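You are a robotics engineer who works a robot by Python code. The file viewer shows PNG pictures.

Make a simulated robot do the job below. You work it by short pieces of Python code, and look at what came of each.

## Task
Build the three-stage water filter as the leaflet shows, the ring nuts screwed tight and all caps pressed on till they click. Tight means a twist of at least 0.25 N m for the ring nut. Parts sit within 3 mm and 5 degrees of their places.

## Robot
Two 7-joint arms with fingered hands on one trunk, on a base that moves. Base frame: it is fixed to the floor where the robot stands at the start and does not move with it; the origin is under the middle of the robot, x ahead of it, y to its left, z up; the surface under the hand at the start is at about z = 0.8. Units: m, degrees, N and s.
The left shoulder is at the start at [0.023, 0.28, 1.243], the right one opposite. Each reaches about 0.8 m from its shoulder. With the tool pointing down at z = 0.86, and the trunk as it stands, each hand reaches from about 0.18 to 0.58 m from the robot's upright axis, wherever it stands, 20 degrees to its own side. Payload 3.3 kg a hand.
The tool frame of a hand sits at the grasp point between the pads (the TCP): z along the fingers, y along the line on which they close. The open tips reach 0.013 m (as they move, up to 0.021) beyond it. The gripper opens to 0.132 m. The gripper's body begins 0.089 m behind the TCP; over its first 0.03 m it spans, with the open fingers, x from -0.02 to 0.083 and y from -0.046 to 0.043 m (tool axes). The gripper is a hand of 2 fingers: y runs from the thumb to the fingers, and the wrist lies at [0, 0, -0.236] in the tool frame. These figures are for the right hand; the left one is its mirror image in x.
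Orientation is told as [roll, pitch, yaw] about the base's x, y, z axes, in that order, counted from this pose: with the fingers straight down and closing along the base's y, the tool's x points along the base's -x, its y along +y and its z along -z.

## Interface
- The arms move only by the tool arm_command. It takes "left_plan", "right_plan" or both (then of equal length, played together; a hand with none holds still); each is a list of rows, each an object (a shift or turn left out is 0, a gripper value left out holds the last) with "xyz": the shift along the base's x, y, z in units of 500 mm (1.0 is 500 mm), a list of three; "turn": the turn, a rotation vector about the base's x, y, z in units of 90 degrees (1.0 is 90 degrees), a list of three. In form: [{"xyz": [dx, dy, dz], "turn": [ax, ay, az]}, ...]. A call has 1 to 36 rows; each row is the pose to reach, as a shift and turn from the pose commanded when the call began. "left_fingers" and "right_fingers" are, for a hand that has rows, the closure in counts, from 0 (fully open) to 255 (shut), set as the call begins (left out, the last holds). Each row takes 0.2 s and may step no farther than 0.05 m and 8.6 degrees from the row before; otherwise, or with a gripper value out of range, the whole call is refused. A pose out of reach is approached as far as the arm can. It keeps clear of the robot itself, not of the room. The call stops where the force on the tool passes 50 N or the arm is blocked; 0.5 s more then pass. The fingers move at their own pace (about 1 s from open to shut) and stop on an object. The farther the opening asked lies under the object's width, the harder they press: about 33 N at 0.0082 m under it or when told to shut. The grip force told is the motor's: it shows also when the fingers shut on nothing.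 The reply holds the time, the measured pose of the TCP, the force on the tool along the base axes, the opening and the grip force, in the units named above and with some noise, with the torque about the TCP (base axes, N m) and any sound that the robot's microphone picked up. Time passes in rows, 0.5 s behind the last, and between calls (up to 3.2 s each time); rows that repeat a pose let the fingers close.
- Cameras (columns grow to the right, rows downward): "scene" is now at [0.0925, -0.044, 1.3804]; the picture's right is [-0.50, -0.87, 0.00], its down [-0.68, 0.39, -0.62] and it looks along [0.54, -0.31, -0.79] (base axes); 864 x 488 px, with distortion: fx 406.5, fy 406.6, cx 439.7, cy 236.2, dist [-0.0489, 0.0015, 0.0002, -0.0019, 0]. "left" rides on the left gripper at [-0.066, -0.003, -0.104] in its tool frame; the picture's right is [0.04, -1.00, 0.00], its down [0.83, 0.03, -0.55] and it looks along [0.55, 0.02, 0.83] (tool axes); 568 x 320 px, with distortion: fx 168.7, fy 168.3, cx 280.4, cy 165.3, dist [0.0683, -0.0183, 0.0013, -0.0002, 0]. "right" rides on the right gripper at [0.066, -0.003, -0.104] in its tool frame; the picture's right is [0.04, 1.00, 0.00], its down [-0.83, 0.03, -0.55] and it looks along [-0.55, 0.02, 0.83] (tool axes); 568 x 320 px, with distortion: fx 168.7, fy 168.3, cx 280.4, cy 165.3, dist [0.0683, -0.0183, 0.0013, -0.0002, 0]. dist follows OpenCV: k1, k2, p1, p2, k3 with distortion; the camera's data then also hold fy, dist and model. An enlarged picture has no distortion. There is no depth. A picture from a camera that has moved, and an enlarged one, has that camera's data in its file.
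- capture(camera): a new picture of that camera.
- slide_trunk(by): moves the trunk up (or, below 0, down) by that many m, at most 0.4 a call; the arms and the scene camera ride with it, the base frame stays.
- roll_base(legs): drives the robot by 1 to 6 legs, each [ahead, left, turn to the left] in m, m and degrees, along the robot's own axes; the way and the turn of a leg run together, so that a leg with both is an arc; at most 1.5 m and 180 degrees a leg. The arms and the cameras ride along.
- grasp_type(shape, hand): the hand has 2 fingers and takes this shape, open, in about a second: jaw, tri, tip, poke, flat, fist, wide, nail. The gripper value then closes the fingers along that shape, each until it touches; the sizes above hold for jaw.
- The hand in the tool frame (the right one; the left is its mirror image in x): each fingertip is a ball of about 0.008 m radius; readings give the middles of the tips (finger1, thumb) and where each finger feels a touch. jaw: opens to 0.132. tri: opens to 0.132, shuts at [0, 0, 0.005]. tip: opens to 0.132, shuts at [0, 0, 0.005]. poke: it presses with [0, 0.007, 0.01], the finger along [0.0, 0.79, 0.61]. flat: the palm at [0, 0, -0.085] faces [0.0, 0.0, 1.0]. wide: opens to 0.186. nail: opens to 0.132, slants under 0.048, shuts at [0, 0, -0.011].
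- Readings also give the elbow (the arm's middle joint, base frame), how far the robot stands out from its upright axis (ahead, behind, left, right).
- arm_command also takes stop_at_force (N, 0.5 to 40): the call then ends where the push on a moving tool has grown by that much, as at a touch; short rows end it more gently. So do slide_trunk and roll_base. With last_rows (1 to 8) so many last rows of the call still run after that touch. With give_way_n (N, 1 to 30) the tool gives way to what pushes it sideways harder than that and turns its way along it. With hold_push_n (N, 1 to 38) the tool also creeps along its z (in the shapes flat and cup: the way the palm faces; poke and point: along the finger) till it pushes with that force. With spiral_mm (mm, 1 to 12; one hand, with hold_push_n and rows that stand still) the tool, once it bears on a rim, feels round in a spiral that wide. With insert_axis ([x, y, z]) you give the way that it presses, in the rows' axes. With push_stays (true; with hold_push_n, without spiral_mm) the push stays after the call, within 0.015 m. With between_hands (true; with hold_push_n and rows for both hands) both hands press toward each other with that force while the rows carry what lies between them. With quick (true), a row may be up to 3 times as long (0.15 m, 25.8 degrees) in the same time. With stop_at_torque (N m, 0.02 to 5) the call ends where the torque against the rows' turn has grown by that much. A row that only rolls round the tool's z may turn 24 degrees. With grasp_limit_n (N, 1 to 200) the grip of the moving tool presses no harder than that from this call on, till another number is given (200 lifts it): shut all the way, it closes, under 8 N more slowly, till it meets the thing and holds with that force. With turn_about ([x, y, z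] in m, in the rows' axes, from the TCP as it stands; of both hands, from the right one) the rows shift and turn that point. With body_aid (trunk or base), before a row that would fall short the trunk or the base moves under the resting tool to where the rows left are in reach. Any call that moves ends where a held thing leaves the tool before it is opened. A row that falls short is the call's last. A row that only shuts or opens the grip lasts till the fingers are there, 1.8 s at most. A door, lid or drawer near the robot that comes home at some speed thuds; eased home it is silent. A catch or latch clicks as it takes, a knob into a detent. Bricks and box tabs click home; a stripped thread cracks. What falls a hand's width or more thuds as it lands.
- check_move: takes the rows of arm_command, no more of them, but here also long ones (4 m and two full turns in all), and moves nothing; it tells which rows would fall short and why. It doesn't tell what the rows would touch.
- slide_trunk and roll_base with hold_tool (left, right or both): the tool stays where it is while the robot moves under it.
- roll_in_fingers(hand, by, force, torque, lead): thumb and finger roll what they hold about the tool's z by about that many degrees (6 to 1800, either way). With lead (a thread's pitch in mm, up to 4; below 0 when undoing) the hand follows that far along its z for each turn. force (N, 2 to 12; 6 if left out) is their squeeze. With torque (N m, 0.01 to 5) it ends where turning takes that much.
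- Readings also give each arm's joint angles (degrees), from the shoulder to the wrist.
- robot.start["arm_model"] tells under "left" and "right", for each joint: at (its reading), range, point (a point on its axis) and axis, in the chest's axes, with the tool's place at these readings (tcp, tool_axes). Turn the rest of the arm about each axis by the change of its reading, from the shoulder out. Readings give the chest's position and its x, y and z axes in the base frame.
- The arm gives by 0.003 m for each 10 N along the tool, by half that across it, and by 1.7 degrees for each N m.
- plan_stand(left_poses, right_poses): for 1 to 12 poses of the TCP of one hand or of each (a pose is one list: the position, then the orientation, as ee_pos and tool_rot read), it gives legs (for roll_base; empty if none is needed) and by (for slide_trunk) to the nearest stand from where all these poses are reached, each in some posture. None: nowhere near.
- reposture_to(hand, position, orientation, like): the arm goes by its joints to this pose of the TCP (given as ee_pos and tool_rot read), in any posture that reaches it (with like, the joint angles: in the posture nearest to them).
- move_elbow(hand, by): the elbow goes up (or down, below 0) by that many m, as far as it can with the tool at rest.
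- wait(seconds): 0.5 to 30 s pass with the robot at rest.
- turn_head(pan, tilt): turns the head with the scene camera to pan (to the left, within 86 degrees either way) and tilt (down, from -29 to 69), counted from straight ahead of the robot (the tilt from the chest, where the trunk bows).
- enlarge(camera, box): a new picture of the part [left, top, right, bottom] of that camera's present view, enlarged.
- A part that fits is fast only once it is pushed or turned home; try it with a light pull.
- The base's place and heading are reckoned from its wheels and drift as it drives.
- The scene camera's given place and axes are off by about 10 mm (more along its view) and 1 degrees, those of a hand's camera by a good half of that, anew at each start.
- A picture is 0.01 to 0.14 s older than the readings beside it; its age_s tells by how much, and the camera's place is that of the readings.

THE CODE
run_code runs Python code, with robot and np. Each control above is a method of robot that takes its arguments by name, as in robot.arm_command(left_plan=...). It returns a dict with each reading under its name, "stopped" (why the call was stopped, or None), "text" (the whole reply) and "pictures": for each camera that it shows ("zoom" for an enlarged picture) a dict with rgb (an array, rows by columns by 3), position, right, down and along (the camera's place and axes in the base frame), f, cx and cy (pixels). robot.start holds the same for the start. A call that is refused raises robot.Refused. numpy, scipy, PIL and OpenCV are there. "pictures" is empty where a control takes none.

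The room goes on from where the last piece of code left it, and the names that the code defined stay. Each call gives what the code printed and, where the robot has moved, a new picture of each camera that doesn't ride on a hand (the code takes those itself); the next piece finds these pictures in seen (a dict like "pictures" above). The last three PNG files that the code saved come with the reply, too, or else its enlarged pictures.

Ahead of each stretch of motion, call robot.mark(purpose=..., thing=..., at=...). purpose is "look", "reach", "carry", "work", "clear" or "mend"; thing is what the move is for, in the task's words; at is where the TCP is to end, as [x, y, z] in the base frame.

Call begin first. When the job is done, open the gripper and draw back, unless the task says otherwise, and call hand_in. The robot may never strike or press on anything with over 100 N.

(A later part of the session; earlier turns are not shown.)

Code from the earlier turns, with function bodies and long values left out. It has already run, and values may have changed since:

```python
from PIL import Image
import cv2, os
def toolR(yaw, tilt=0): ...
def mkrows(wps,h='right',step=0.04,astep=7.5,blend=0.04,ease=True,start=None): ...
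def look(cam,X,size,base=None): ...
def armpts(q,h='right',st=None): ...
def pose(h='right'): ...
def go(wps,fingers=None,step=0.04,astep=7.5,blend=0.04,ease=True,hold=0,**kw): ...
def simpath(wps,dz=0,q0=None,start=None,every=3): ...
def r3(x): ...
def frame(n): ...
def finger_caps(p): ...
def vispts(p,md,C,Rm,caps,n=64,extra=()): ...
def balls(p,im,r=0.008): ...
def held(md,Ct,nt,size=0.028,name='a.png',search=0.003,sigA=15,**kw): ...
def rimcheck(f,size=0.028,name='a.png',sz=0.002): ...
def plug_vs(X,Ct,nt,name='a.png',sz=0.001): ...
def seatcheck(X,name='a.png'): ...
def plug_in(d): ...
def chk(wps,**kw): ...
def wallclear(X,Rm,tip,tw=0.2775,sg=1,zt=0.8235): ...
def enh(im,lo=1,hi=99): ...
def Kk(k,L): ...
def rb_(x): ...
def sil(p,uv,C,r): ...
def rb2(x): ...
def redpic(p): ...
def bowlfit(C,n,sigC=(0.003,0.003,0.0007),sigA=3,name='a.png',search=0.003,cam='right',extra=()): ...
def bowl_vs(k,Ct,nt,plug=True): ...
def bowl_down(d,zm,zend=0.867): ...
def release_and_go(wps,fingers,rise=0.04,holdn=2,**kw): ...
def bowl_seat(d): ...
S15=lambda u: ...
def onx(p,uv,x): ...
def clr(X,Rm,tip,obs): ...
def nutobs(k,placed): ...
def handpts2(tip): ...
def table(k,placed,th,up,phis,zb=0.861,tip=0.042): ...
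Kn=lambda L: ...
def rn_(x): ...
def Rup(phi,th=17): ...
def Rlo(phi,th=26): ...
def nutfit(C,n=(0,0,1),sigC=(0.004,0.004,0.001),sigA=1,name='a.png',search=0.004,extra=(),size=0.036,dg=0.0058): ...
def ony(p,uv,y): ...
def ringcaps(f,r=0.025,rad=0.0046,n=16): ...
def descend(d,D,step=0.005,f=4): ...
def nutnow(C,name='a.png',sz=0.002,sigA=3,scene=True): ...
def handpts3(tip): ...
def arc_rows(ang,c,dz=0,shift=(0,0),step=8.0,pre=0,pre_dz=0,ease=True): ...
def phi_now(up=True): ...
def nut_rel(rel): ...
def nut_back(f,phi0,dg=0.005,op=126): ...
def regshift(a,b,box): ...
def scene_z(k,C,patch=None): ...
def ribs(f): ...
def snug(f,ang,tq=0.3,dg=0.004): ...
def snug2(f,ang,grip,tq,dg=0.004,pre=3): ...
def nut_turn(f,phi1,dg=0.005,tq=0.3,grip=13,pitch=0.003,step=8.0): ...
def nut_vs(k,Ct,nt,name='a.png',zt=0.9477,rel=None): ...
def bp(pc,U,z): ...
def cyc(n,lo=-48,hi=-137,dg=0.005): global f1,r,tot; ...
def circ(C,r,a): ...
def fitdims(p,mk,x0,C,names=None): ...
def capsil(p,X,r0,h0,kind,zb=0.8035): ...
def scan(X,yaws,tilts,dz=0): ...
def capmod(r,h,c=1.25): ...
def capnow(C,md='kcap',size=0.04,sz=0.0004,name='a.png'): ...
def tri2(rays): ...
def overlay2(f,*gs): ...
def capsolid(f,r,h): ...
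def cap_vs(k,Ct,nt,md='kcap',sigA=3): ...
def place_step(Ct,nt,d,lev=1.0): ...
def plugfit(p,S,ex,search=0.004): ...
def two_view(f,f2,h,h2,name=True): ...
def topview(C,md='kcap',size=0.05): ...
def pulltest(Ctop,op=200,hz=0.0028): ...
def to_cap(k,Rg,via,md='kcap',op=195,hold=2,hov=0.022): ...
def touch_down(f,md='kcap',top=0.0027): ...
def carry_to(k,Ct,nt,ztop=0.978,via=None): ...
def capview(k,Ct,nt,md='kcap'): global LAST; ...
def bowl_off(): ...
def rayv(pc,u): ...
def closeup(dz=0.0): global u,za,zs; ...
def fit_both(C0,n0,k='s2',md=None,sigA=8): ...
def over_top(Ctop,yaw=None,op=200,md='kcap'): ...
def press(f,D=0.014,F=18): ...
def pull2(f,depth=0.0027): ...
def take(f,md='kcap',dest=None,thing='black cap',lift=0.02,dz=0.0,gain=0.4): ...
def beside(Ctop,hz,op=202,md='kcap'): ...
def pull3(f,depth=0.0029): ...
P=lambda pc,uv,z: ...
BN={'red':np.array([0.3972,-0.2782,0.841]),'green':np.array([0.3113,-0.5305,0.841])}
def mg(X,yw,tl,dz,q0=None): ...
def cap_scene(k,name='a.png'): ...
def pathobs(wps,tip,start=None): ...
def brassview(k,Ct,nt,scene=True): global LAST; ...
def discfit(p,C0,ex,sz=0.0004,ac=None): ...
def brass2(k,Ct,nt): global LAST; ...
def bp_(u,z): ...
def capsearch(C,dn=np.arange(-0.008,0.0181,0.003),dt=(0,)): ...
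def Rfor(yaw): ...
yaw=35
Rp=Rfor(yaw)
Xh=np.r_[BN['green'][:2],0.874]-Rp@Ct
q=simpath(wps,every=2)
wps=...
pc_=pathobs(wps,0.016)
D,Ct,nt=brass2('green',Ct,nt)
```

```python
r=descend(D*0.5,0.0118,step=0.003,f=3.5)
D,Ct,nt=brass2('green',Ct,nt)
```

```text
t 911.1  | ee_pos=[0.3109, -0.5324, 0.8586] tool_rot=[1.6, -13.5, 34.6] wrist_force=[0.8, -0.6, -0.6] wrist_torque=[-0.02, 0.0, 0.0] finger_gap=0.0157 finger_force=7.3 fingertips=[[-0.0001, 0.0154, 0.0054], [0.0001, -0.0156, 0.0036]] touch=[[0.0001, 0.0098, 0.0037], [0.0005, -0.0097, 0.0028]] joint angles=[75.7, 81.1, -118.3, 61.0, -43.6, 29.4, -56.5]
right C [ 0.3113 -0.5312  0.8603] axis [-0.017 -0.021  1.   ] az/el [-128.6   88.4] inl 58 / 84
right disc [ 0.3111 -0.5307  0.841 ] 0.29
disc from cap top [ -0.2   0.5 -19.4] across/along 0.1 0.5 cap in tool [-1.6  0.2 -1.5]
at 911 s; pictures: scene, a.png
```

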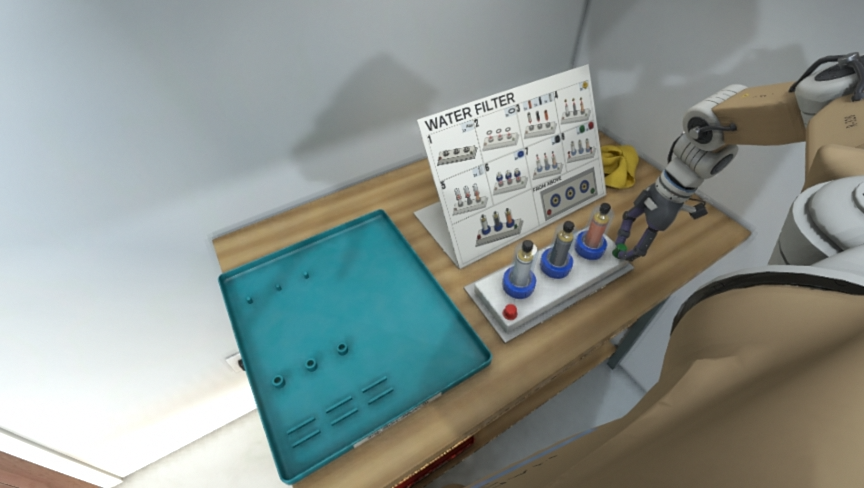

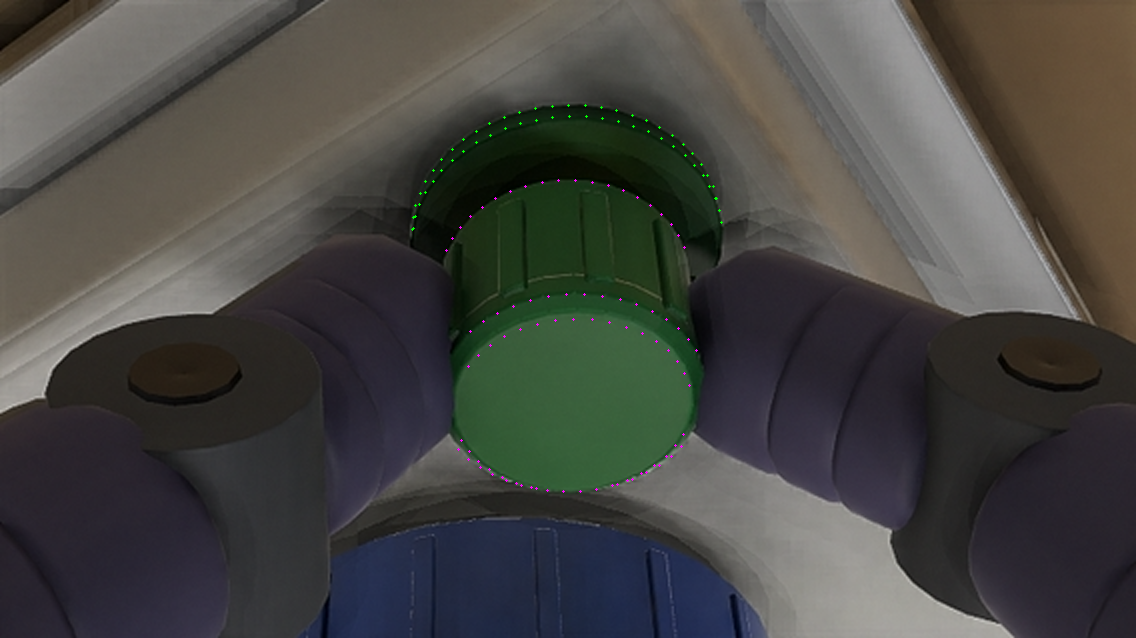

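```python
Ctop=np.array([0.3108,-0.5312,0.858])
Rv=toolR(35,0);Xp=Ctop+[0,0,0.0185]+Rv[:,1]*0.0015
print(pathobs([(np.r_[pose()[0][:2],Xp[2]-0.004],None),(Xp,Rv)],0.024),chk([(np.r_[pose()[0][:2],Xp[2]-0.004],None),(Xp,Rv)]))
robot.mark(purpose='work',thing='green cap',at=[0.311,-0.531,0.866])
f=over_top(Ctop,35,op=194,md='ccap')
```

```text
(25, 's3c') every row is in reach
t 913.6  | ee_pos=[0.3099, -0.5313, 0.8769] tool_rot=[0.0, -0.2, 35.1] wrist_force=[-0.7, -0.1, 0.2] wrist_torque=[0.0, 0.01, 0.05] finger_gap=0.0317 finger_force=0.1 fingertips=[[-0.0006, 0.0231, 0.0051], [-0.0002, -0.0242, 0.005]] joint angles=[88.2, 80.5, -121.5, 71.5, -57.5, 10.0, -52.2]
right C [ 0.3108 -0.5308  0.8576] axis [-0.011 -0.002  1.   ] az/el [-168.6   89.3] inl 74 / 115
cap top from TCP [  0.9  -1.1 -17.6]
at 914 s; pictures: scene, a.png, b.png
```

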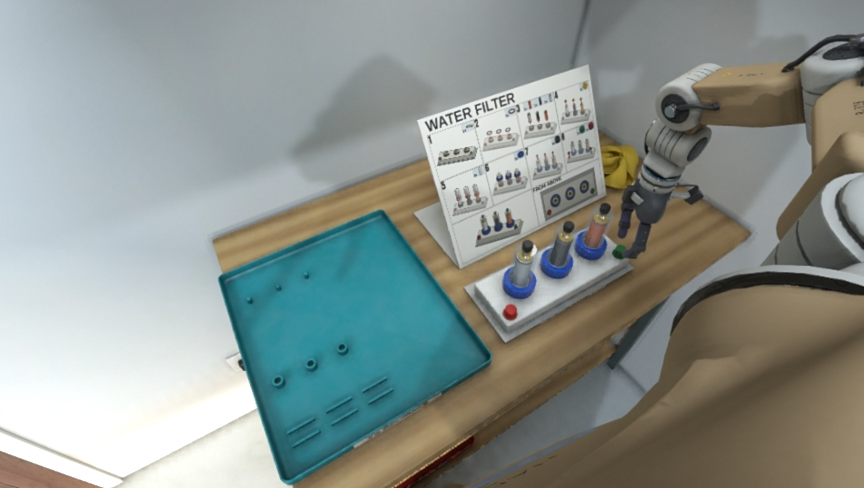

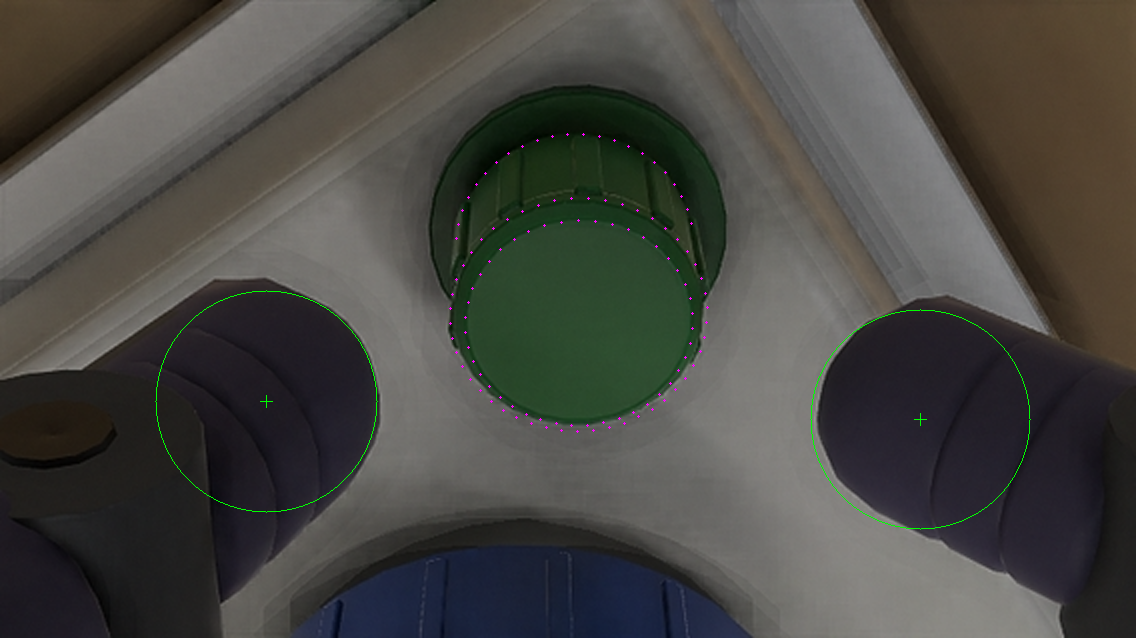

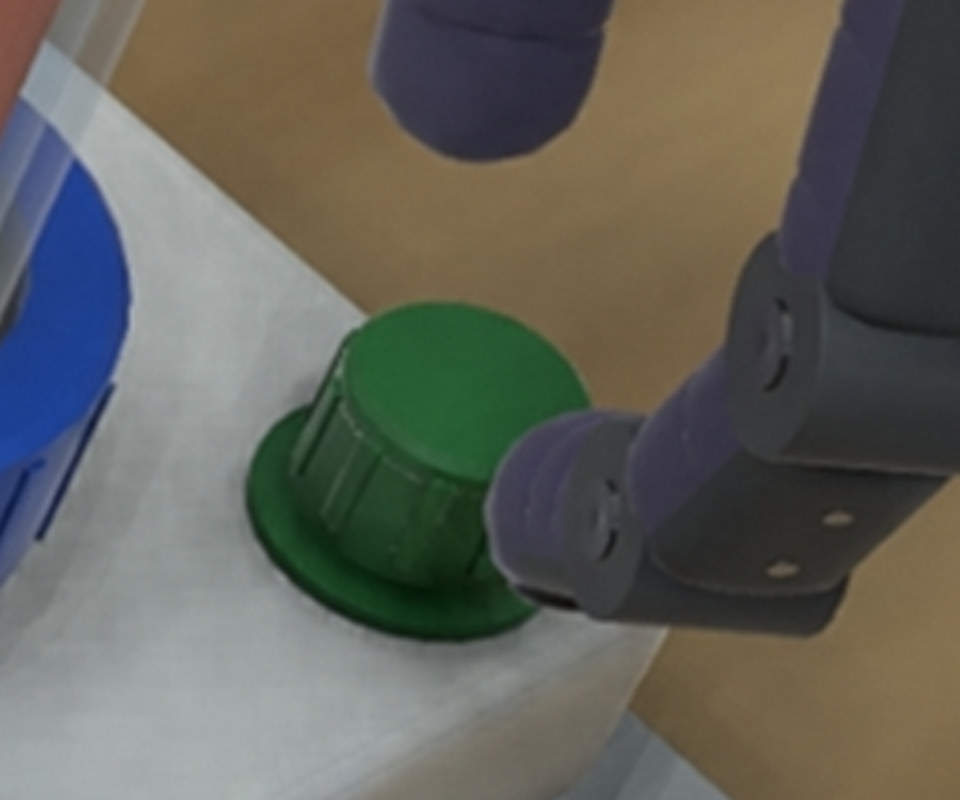

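```python
r=press(f,0.018)
print([l for l in r['text'].split('\n') if 'heard' in l or 'sound' in l or 'snap' in l or 'click' in l])
```

```text
t 917.2 STOP:stopped in row 10 (right hand): the force on the tool changed by as much as was asked; the commanded pose now  | ee_pos=[0.31, -0.5302, 0.8683] tool_rot=[0.1, -0.1, 35.1] wrist_force=[-0.9, 0.1, 3.9] wrist_torque=[-0.01, -0.02, -0.02] finger_gap=0.0 finger_force=33.2 fingertips=[[0.0003, 0.0049, 0.0052], [0.0, -0.0042, 0.0026]] joint angles=[86.3, 79.5, -121.4, 70.4, -55.8, 10.6, -51.7]
   extra {'heard': 'snap'}
['heard: snap']
at 917 s; pictures: scene
```

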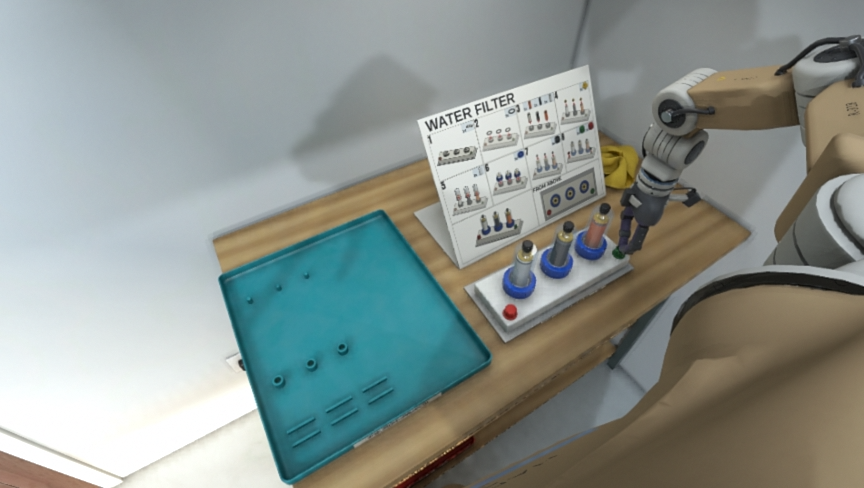

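```python
robot.mark(purpose='clear',thing='green cap',at=[0.30,-0.535,0.90])
p0,r0=pose()
r=go([(p0+[0,0,0.015],None),(p0+[-0.004,-0.003,0.032],None)],step=0.012,blend=0.005)
f=topview(np.array([0.3105,-0.5310,0.8545]),'ccap')
for k in('s1','s2','s3'): print(k,cap_scene(k))
```

```text
t 918.2  | ee_pos=[0.306, -0.535, 0.9003] tool_rot=[-0.1, -0.3, 35.2] wrist_force=[-0.4, -0.2, 0.2] wrist_torque=[0.01, 0.01, 0.01] finger_gap=0.0 finger_force=33.4 fingertips=[[0.0003, 0.0049, 0.0052], [0.0, -0.0042, 0.0026]] joint angles=[92.1, 83.3, -118.5, 72.5, -64.1, 8.1, -55.1]
right C [ 0.3106 -0.5291  0.8545] axis [-0.03  -0.002  1.   ] az/el [-176.4   88.3] inl 58 / 75
cap top from TCP [  5.7   3.8 -44.2]
s1 cap from plug [ 0.1  0.5 29.4] axis [ 0.024 -0.012  1.   ]
s1 [[[136 138 135]
  [136 138 135]
  [135 137 134]
  ...
  [159 139 100]
  [160 140 101]
  [160 140 101]]

 [[136 138 135]
  [135 138 134]
  [135 137 134]
  ...
  [160 140 101]
  [160 140 101]
  [160 140 101]]

 [[134 137 133]
  [134 137 133]
  [134 137 134]
  ...
  [160 140 101]
  [161 141 102]
  [161 141 102]]

 ...

 [[110 109 104]
  [110 109 105]
  [110 110 106]
  ...
  [ 82  94 131]
  [ 87 100 137]
  [ 91 104 141]]

 [[110 109 106]
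  [110 110 107]
  [111 112 110]
  ...
  [ 84  96 133]
  [ 88 100 138]
  [ 91 103 141]]

 [[110 110 107]
  [111 111 109]
  [112 113 112]
  ...
  [ 85  97 134]
  [ 89 101 138]
  [ 91 103 141]]]
s2 cap from plug [ 0.5 -0.5 28.2] axis [ 0.022 -0.023  1.   ]
s2 [[[ 98  99  97]
  [ 98  99  97]
  [ 98  99  97]
  ...
  [143 122  88]
  [141 121  88]
  [141 121  88]]

 [[ 98  99  97]
  [ 98  99  97]
  [ 98  99  97]
  ...
  [143 122  88]
  [142 121  88]
  [141 121  88]]

 [[ 98  99  97]
  [ 98  99  97]
  [ 97  99  97]
  ...
  [143 122  88]
  [142 122  88]
  [142 122  88]]

 ...

 [[111 125 133]
  [111 125 133]
  [110 124 133]
  ...
  [ 40  79 173]
  [ 40  79 173]
  [ 41  79 173]]

 [[111 125 133]
  [111 125 133]
  [110 124 133]
  ...
  [ 39  78 173]
  [ 39  78 172]
  [ 39  78 172]]

 [[111 125 133]
  [111 125 133]
  [110 125 133]
  ...
  [ 39  78 173]
  [ 39  78 172]
  [ 39  78 172]]]
s3 cap from plug [ 0.5 -1.  28.9] axis [ 0.014 -0.033  0.999]
s3 [[[ 75  76  73]
  [ 77  78  75]
  [ 81  81  78]
  ...
  [132 110  76]
  [132 110  76]
  [132 110  76]]

 [[ 79  80  77]
  [ 81  82  79]
  [ 84  84  82]
  ...
  [132 110  76]
  [132 110  76]
  [132 110  76]]

 [[ 85  86  83]
  [ 86  87  84]
  [ 89  90  87]
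  ...
  [132 110  76]
  [132 110  76]
  [132 110  76]]

 ...

 [[120 116 106]
  [121 116 106]
  [122 116 106]
  ...
  [130 109  76]
  [130 109  76]
  [130 109  76]]

 [[121 117 107]
  [121 117 107]
  [122 116 106]
  ...
  [129 108  76]
  [130 109  76]
  [130 109  76]]

 [[121 117 107]
  [121 117 107]
  [122 116 106]
  ...
  [129 108  76]
  [130 109  76]
  [130 109  76]]]
at 918 s; pictures: scene, b.png, a.png
```

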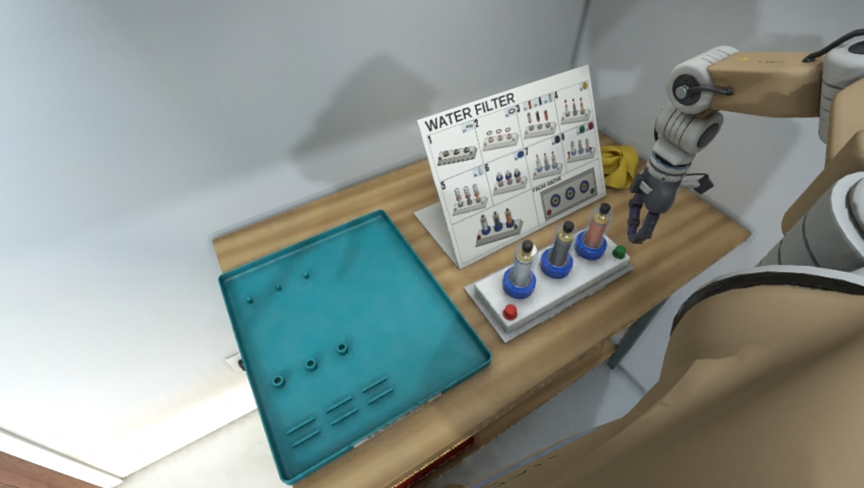

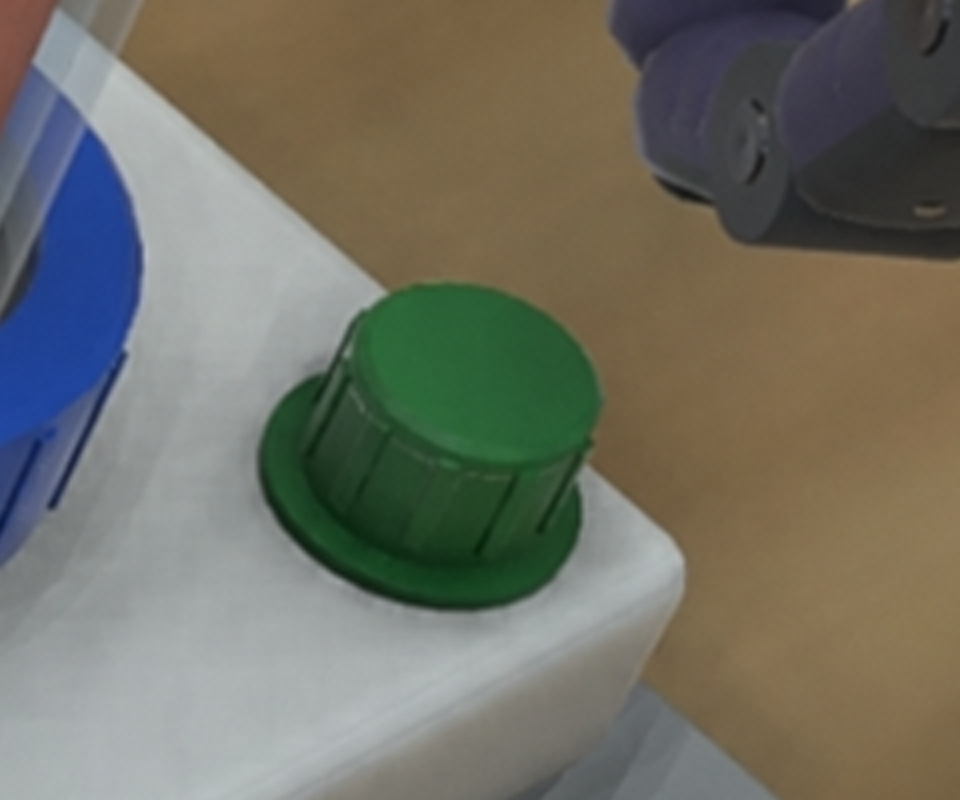

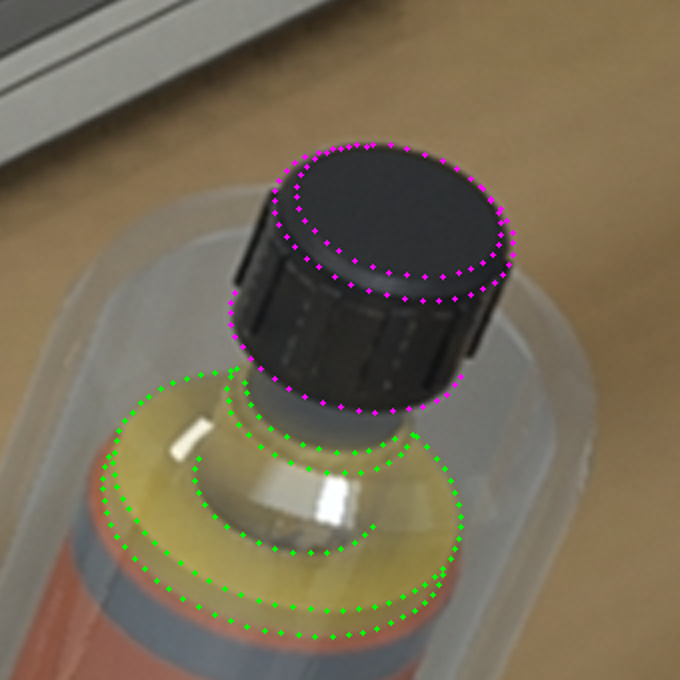

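```python
p0,r0=pose()
wps=[(p0+[-0.03,-0.02,0.03],None),(np.array([0.24,-0.57,1.01]),toolR(15,0))]
print([pathobs(wps,t) for t in (0.009,0.04,0.075)],chk(wps))
assert min(pathobs(wps,t)[0] for t in (0.009,0.04,0.075))>=12
robot.mark(purpose='clear',thing='water filter',at=[0.24,-0.57,1.01])
r=go(wps,0,step=0.03,grasp_limit_n=200)
zs=look('scene',np.array([0.385,-0.41,0.89]),0.24);Image.fromarray(cv2.resize(zs['rgb'],None,fx=1.6,fy=1.6,interpolation=cv2.INTER_CUBIC)).save('a.png')
z2=robot.enlarge(camera='scene',box=[400,60,640,270])['pictures']['zoom'];Image.fromarray(cv2.resize(z2['rgb'],None,fx=2,fy=2,interpolation=cv2.INTER_CUBIC)).save('b.png')
z3=robot.enlarge(camera='scene',box=[465,160,615,250])['pictures']['zoom'];Image.fromarray(cv2.resize(z3['rgb'],None,fx=1.6,fy=1.6,interpolation=cv2.INTER_CUBIC)).save('c.png')
```

```text
[(38, 's3b'), (47, 's3f'), (51, 's3c')] every row is in reach
t 921.7  | ee_pos=[0.2398, -0.5699, 1.009] tool_rot=[-0.2, 0.2, 14.9] wrist_force=[0.2, 0.2, 0.8] wrist_torque=[0.05, 0.04, -0.02] finger_gap=0.132 finger_force=0.1 fingertips=[[-0.0004, 0.0733, 0.0043], [-0.0002, -0.0751, 0.0048]] joint angles=[10.2, 105.1, -33.6, 75.9, -70.6, 19.7, -42.1]
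at 922 s; pictures: scene, a.png, b.png, c.png
```

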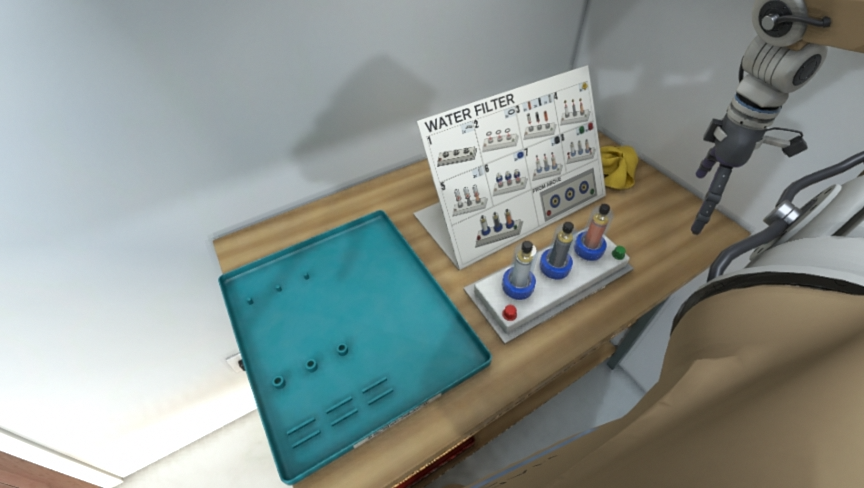

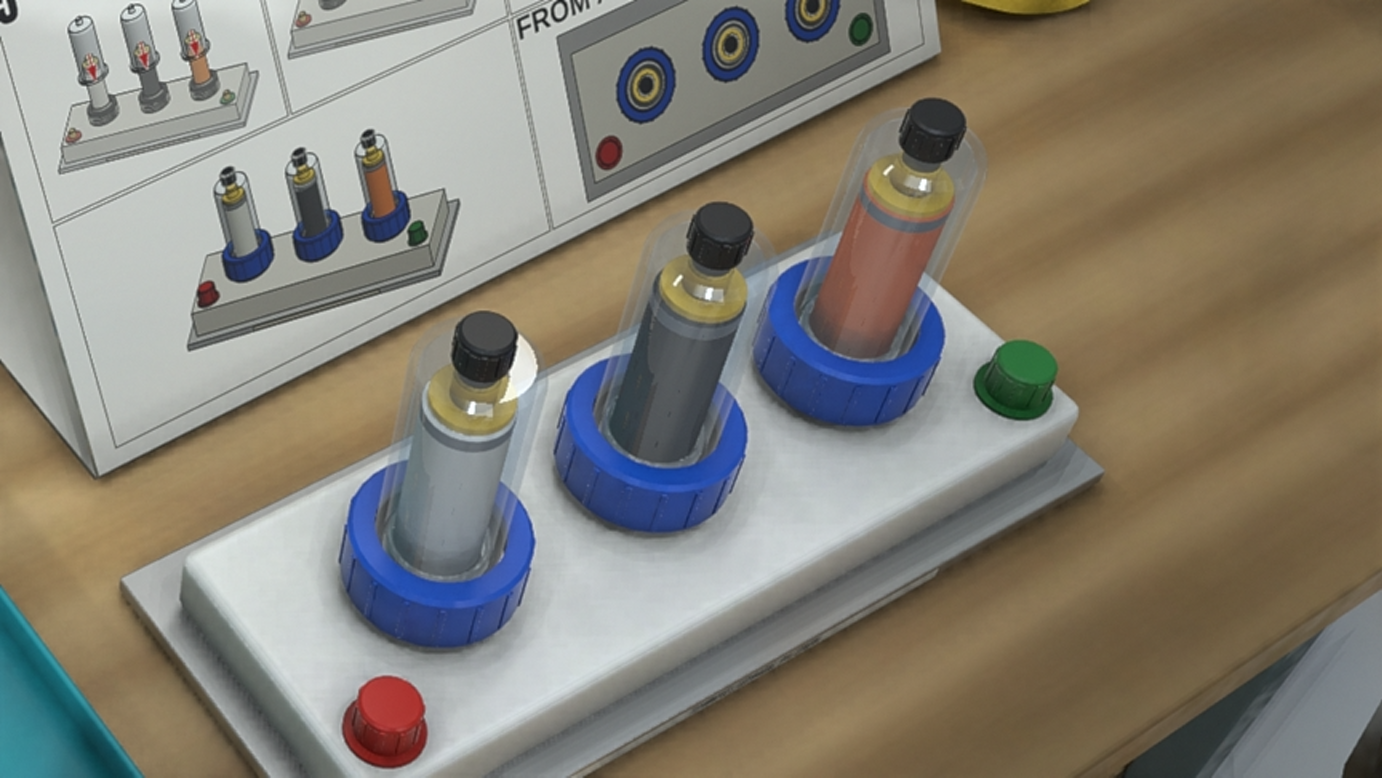

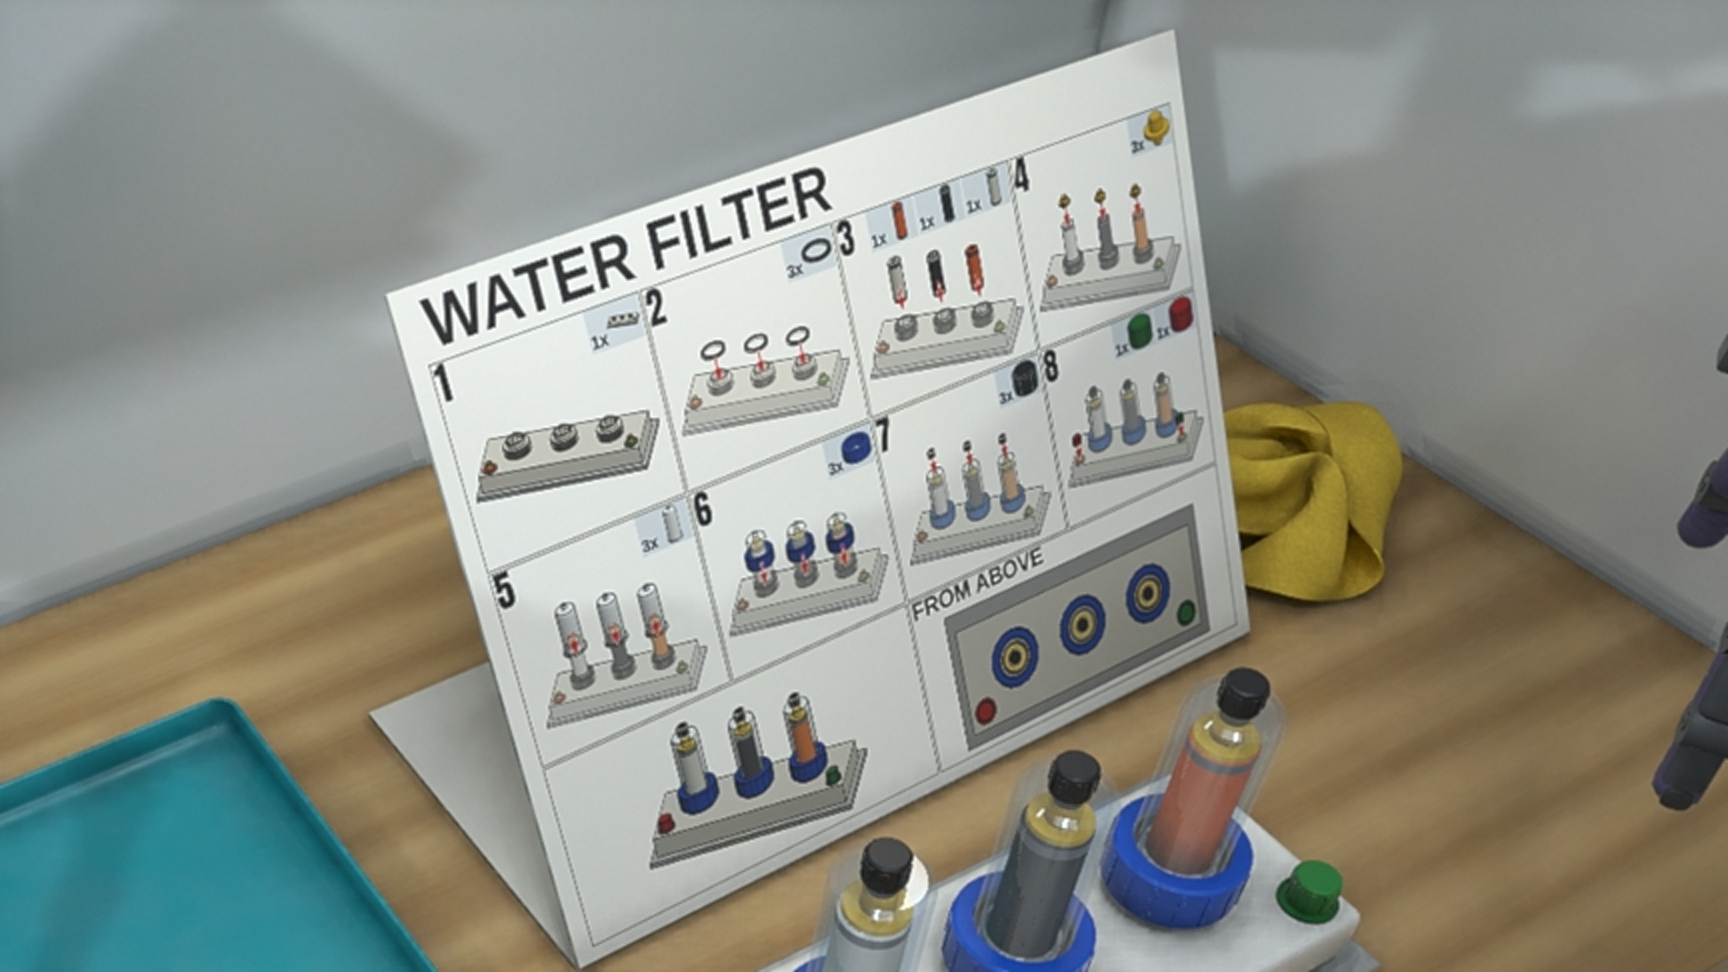

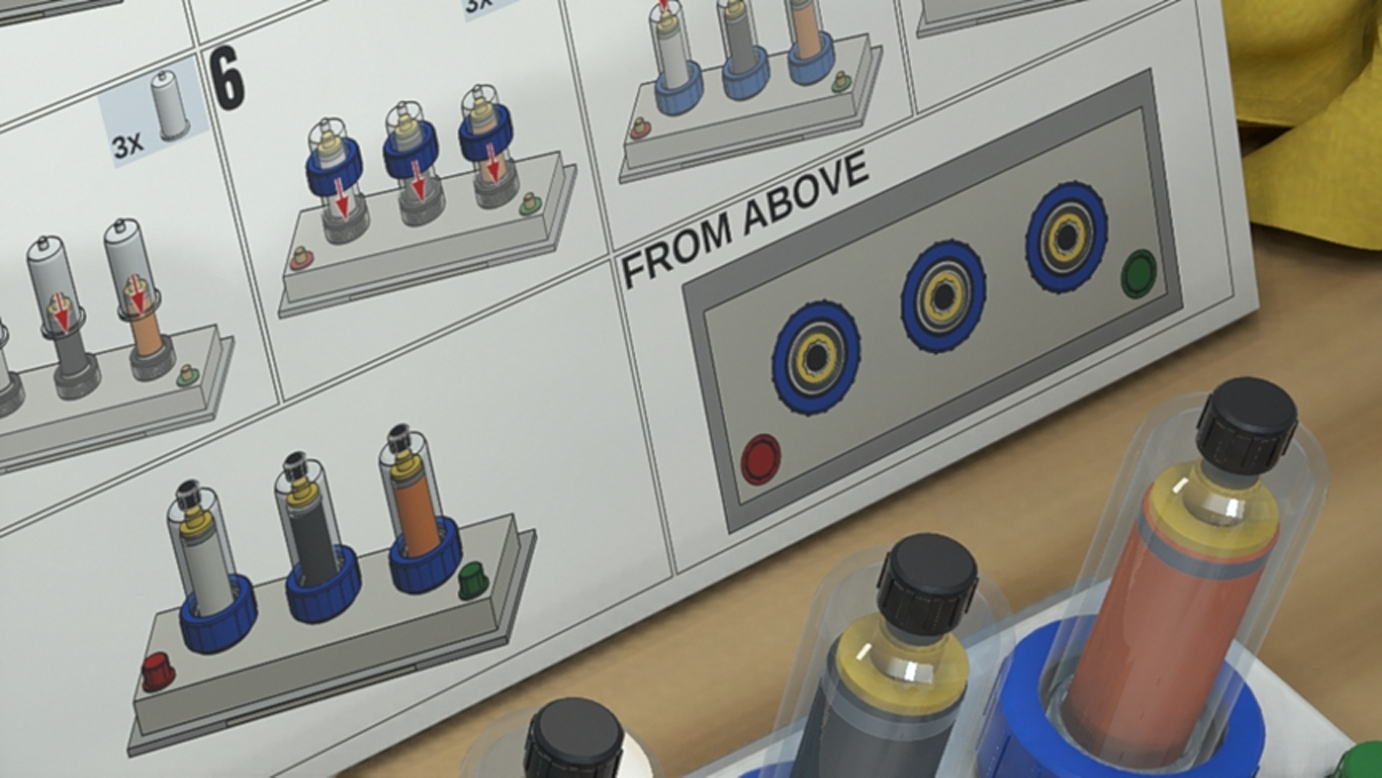

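Request:
hand_in()

```text
Handed in.
```

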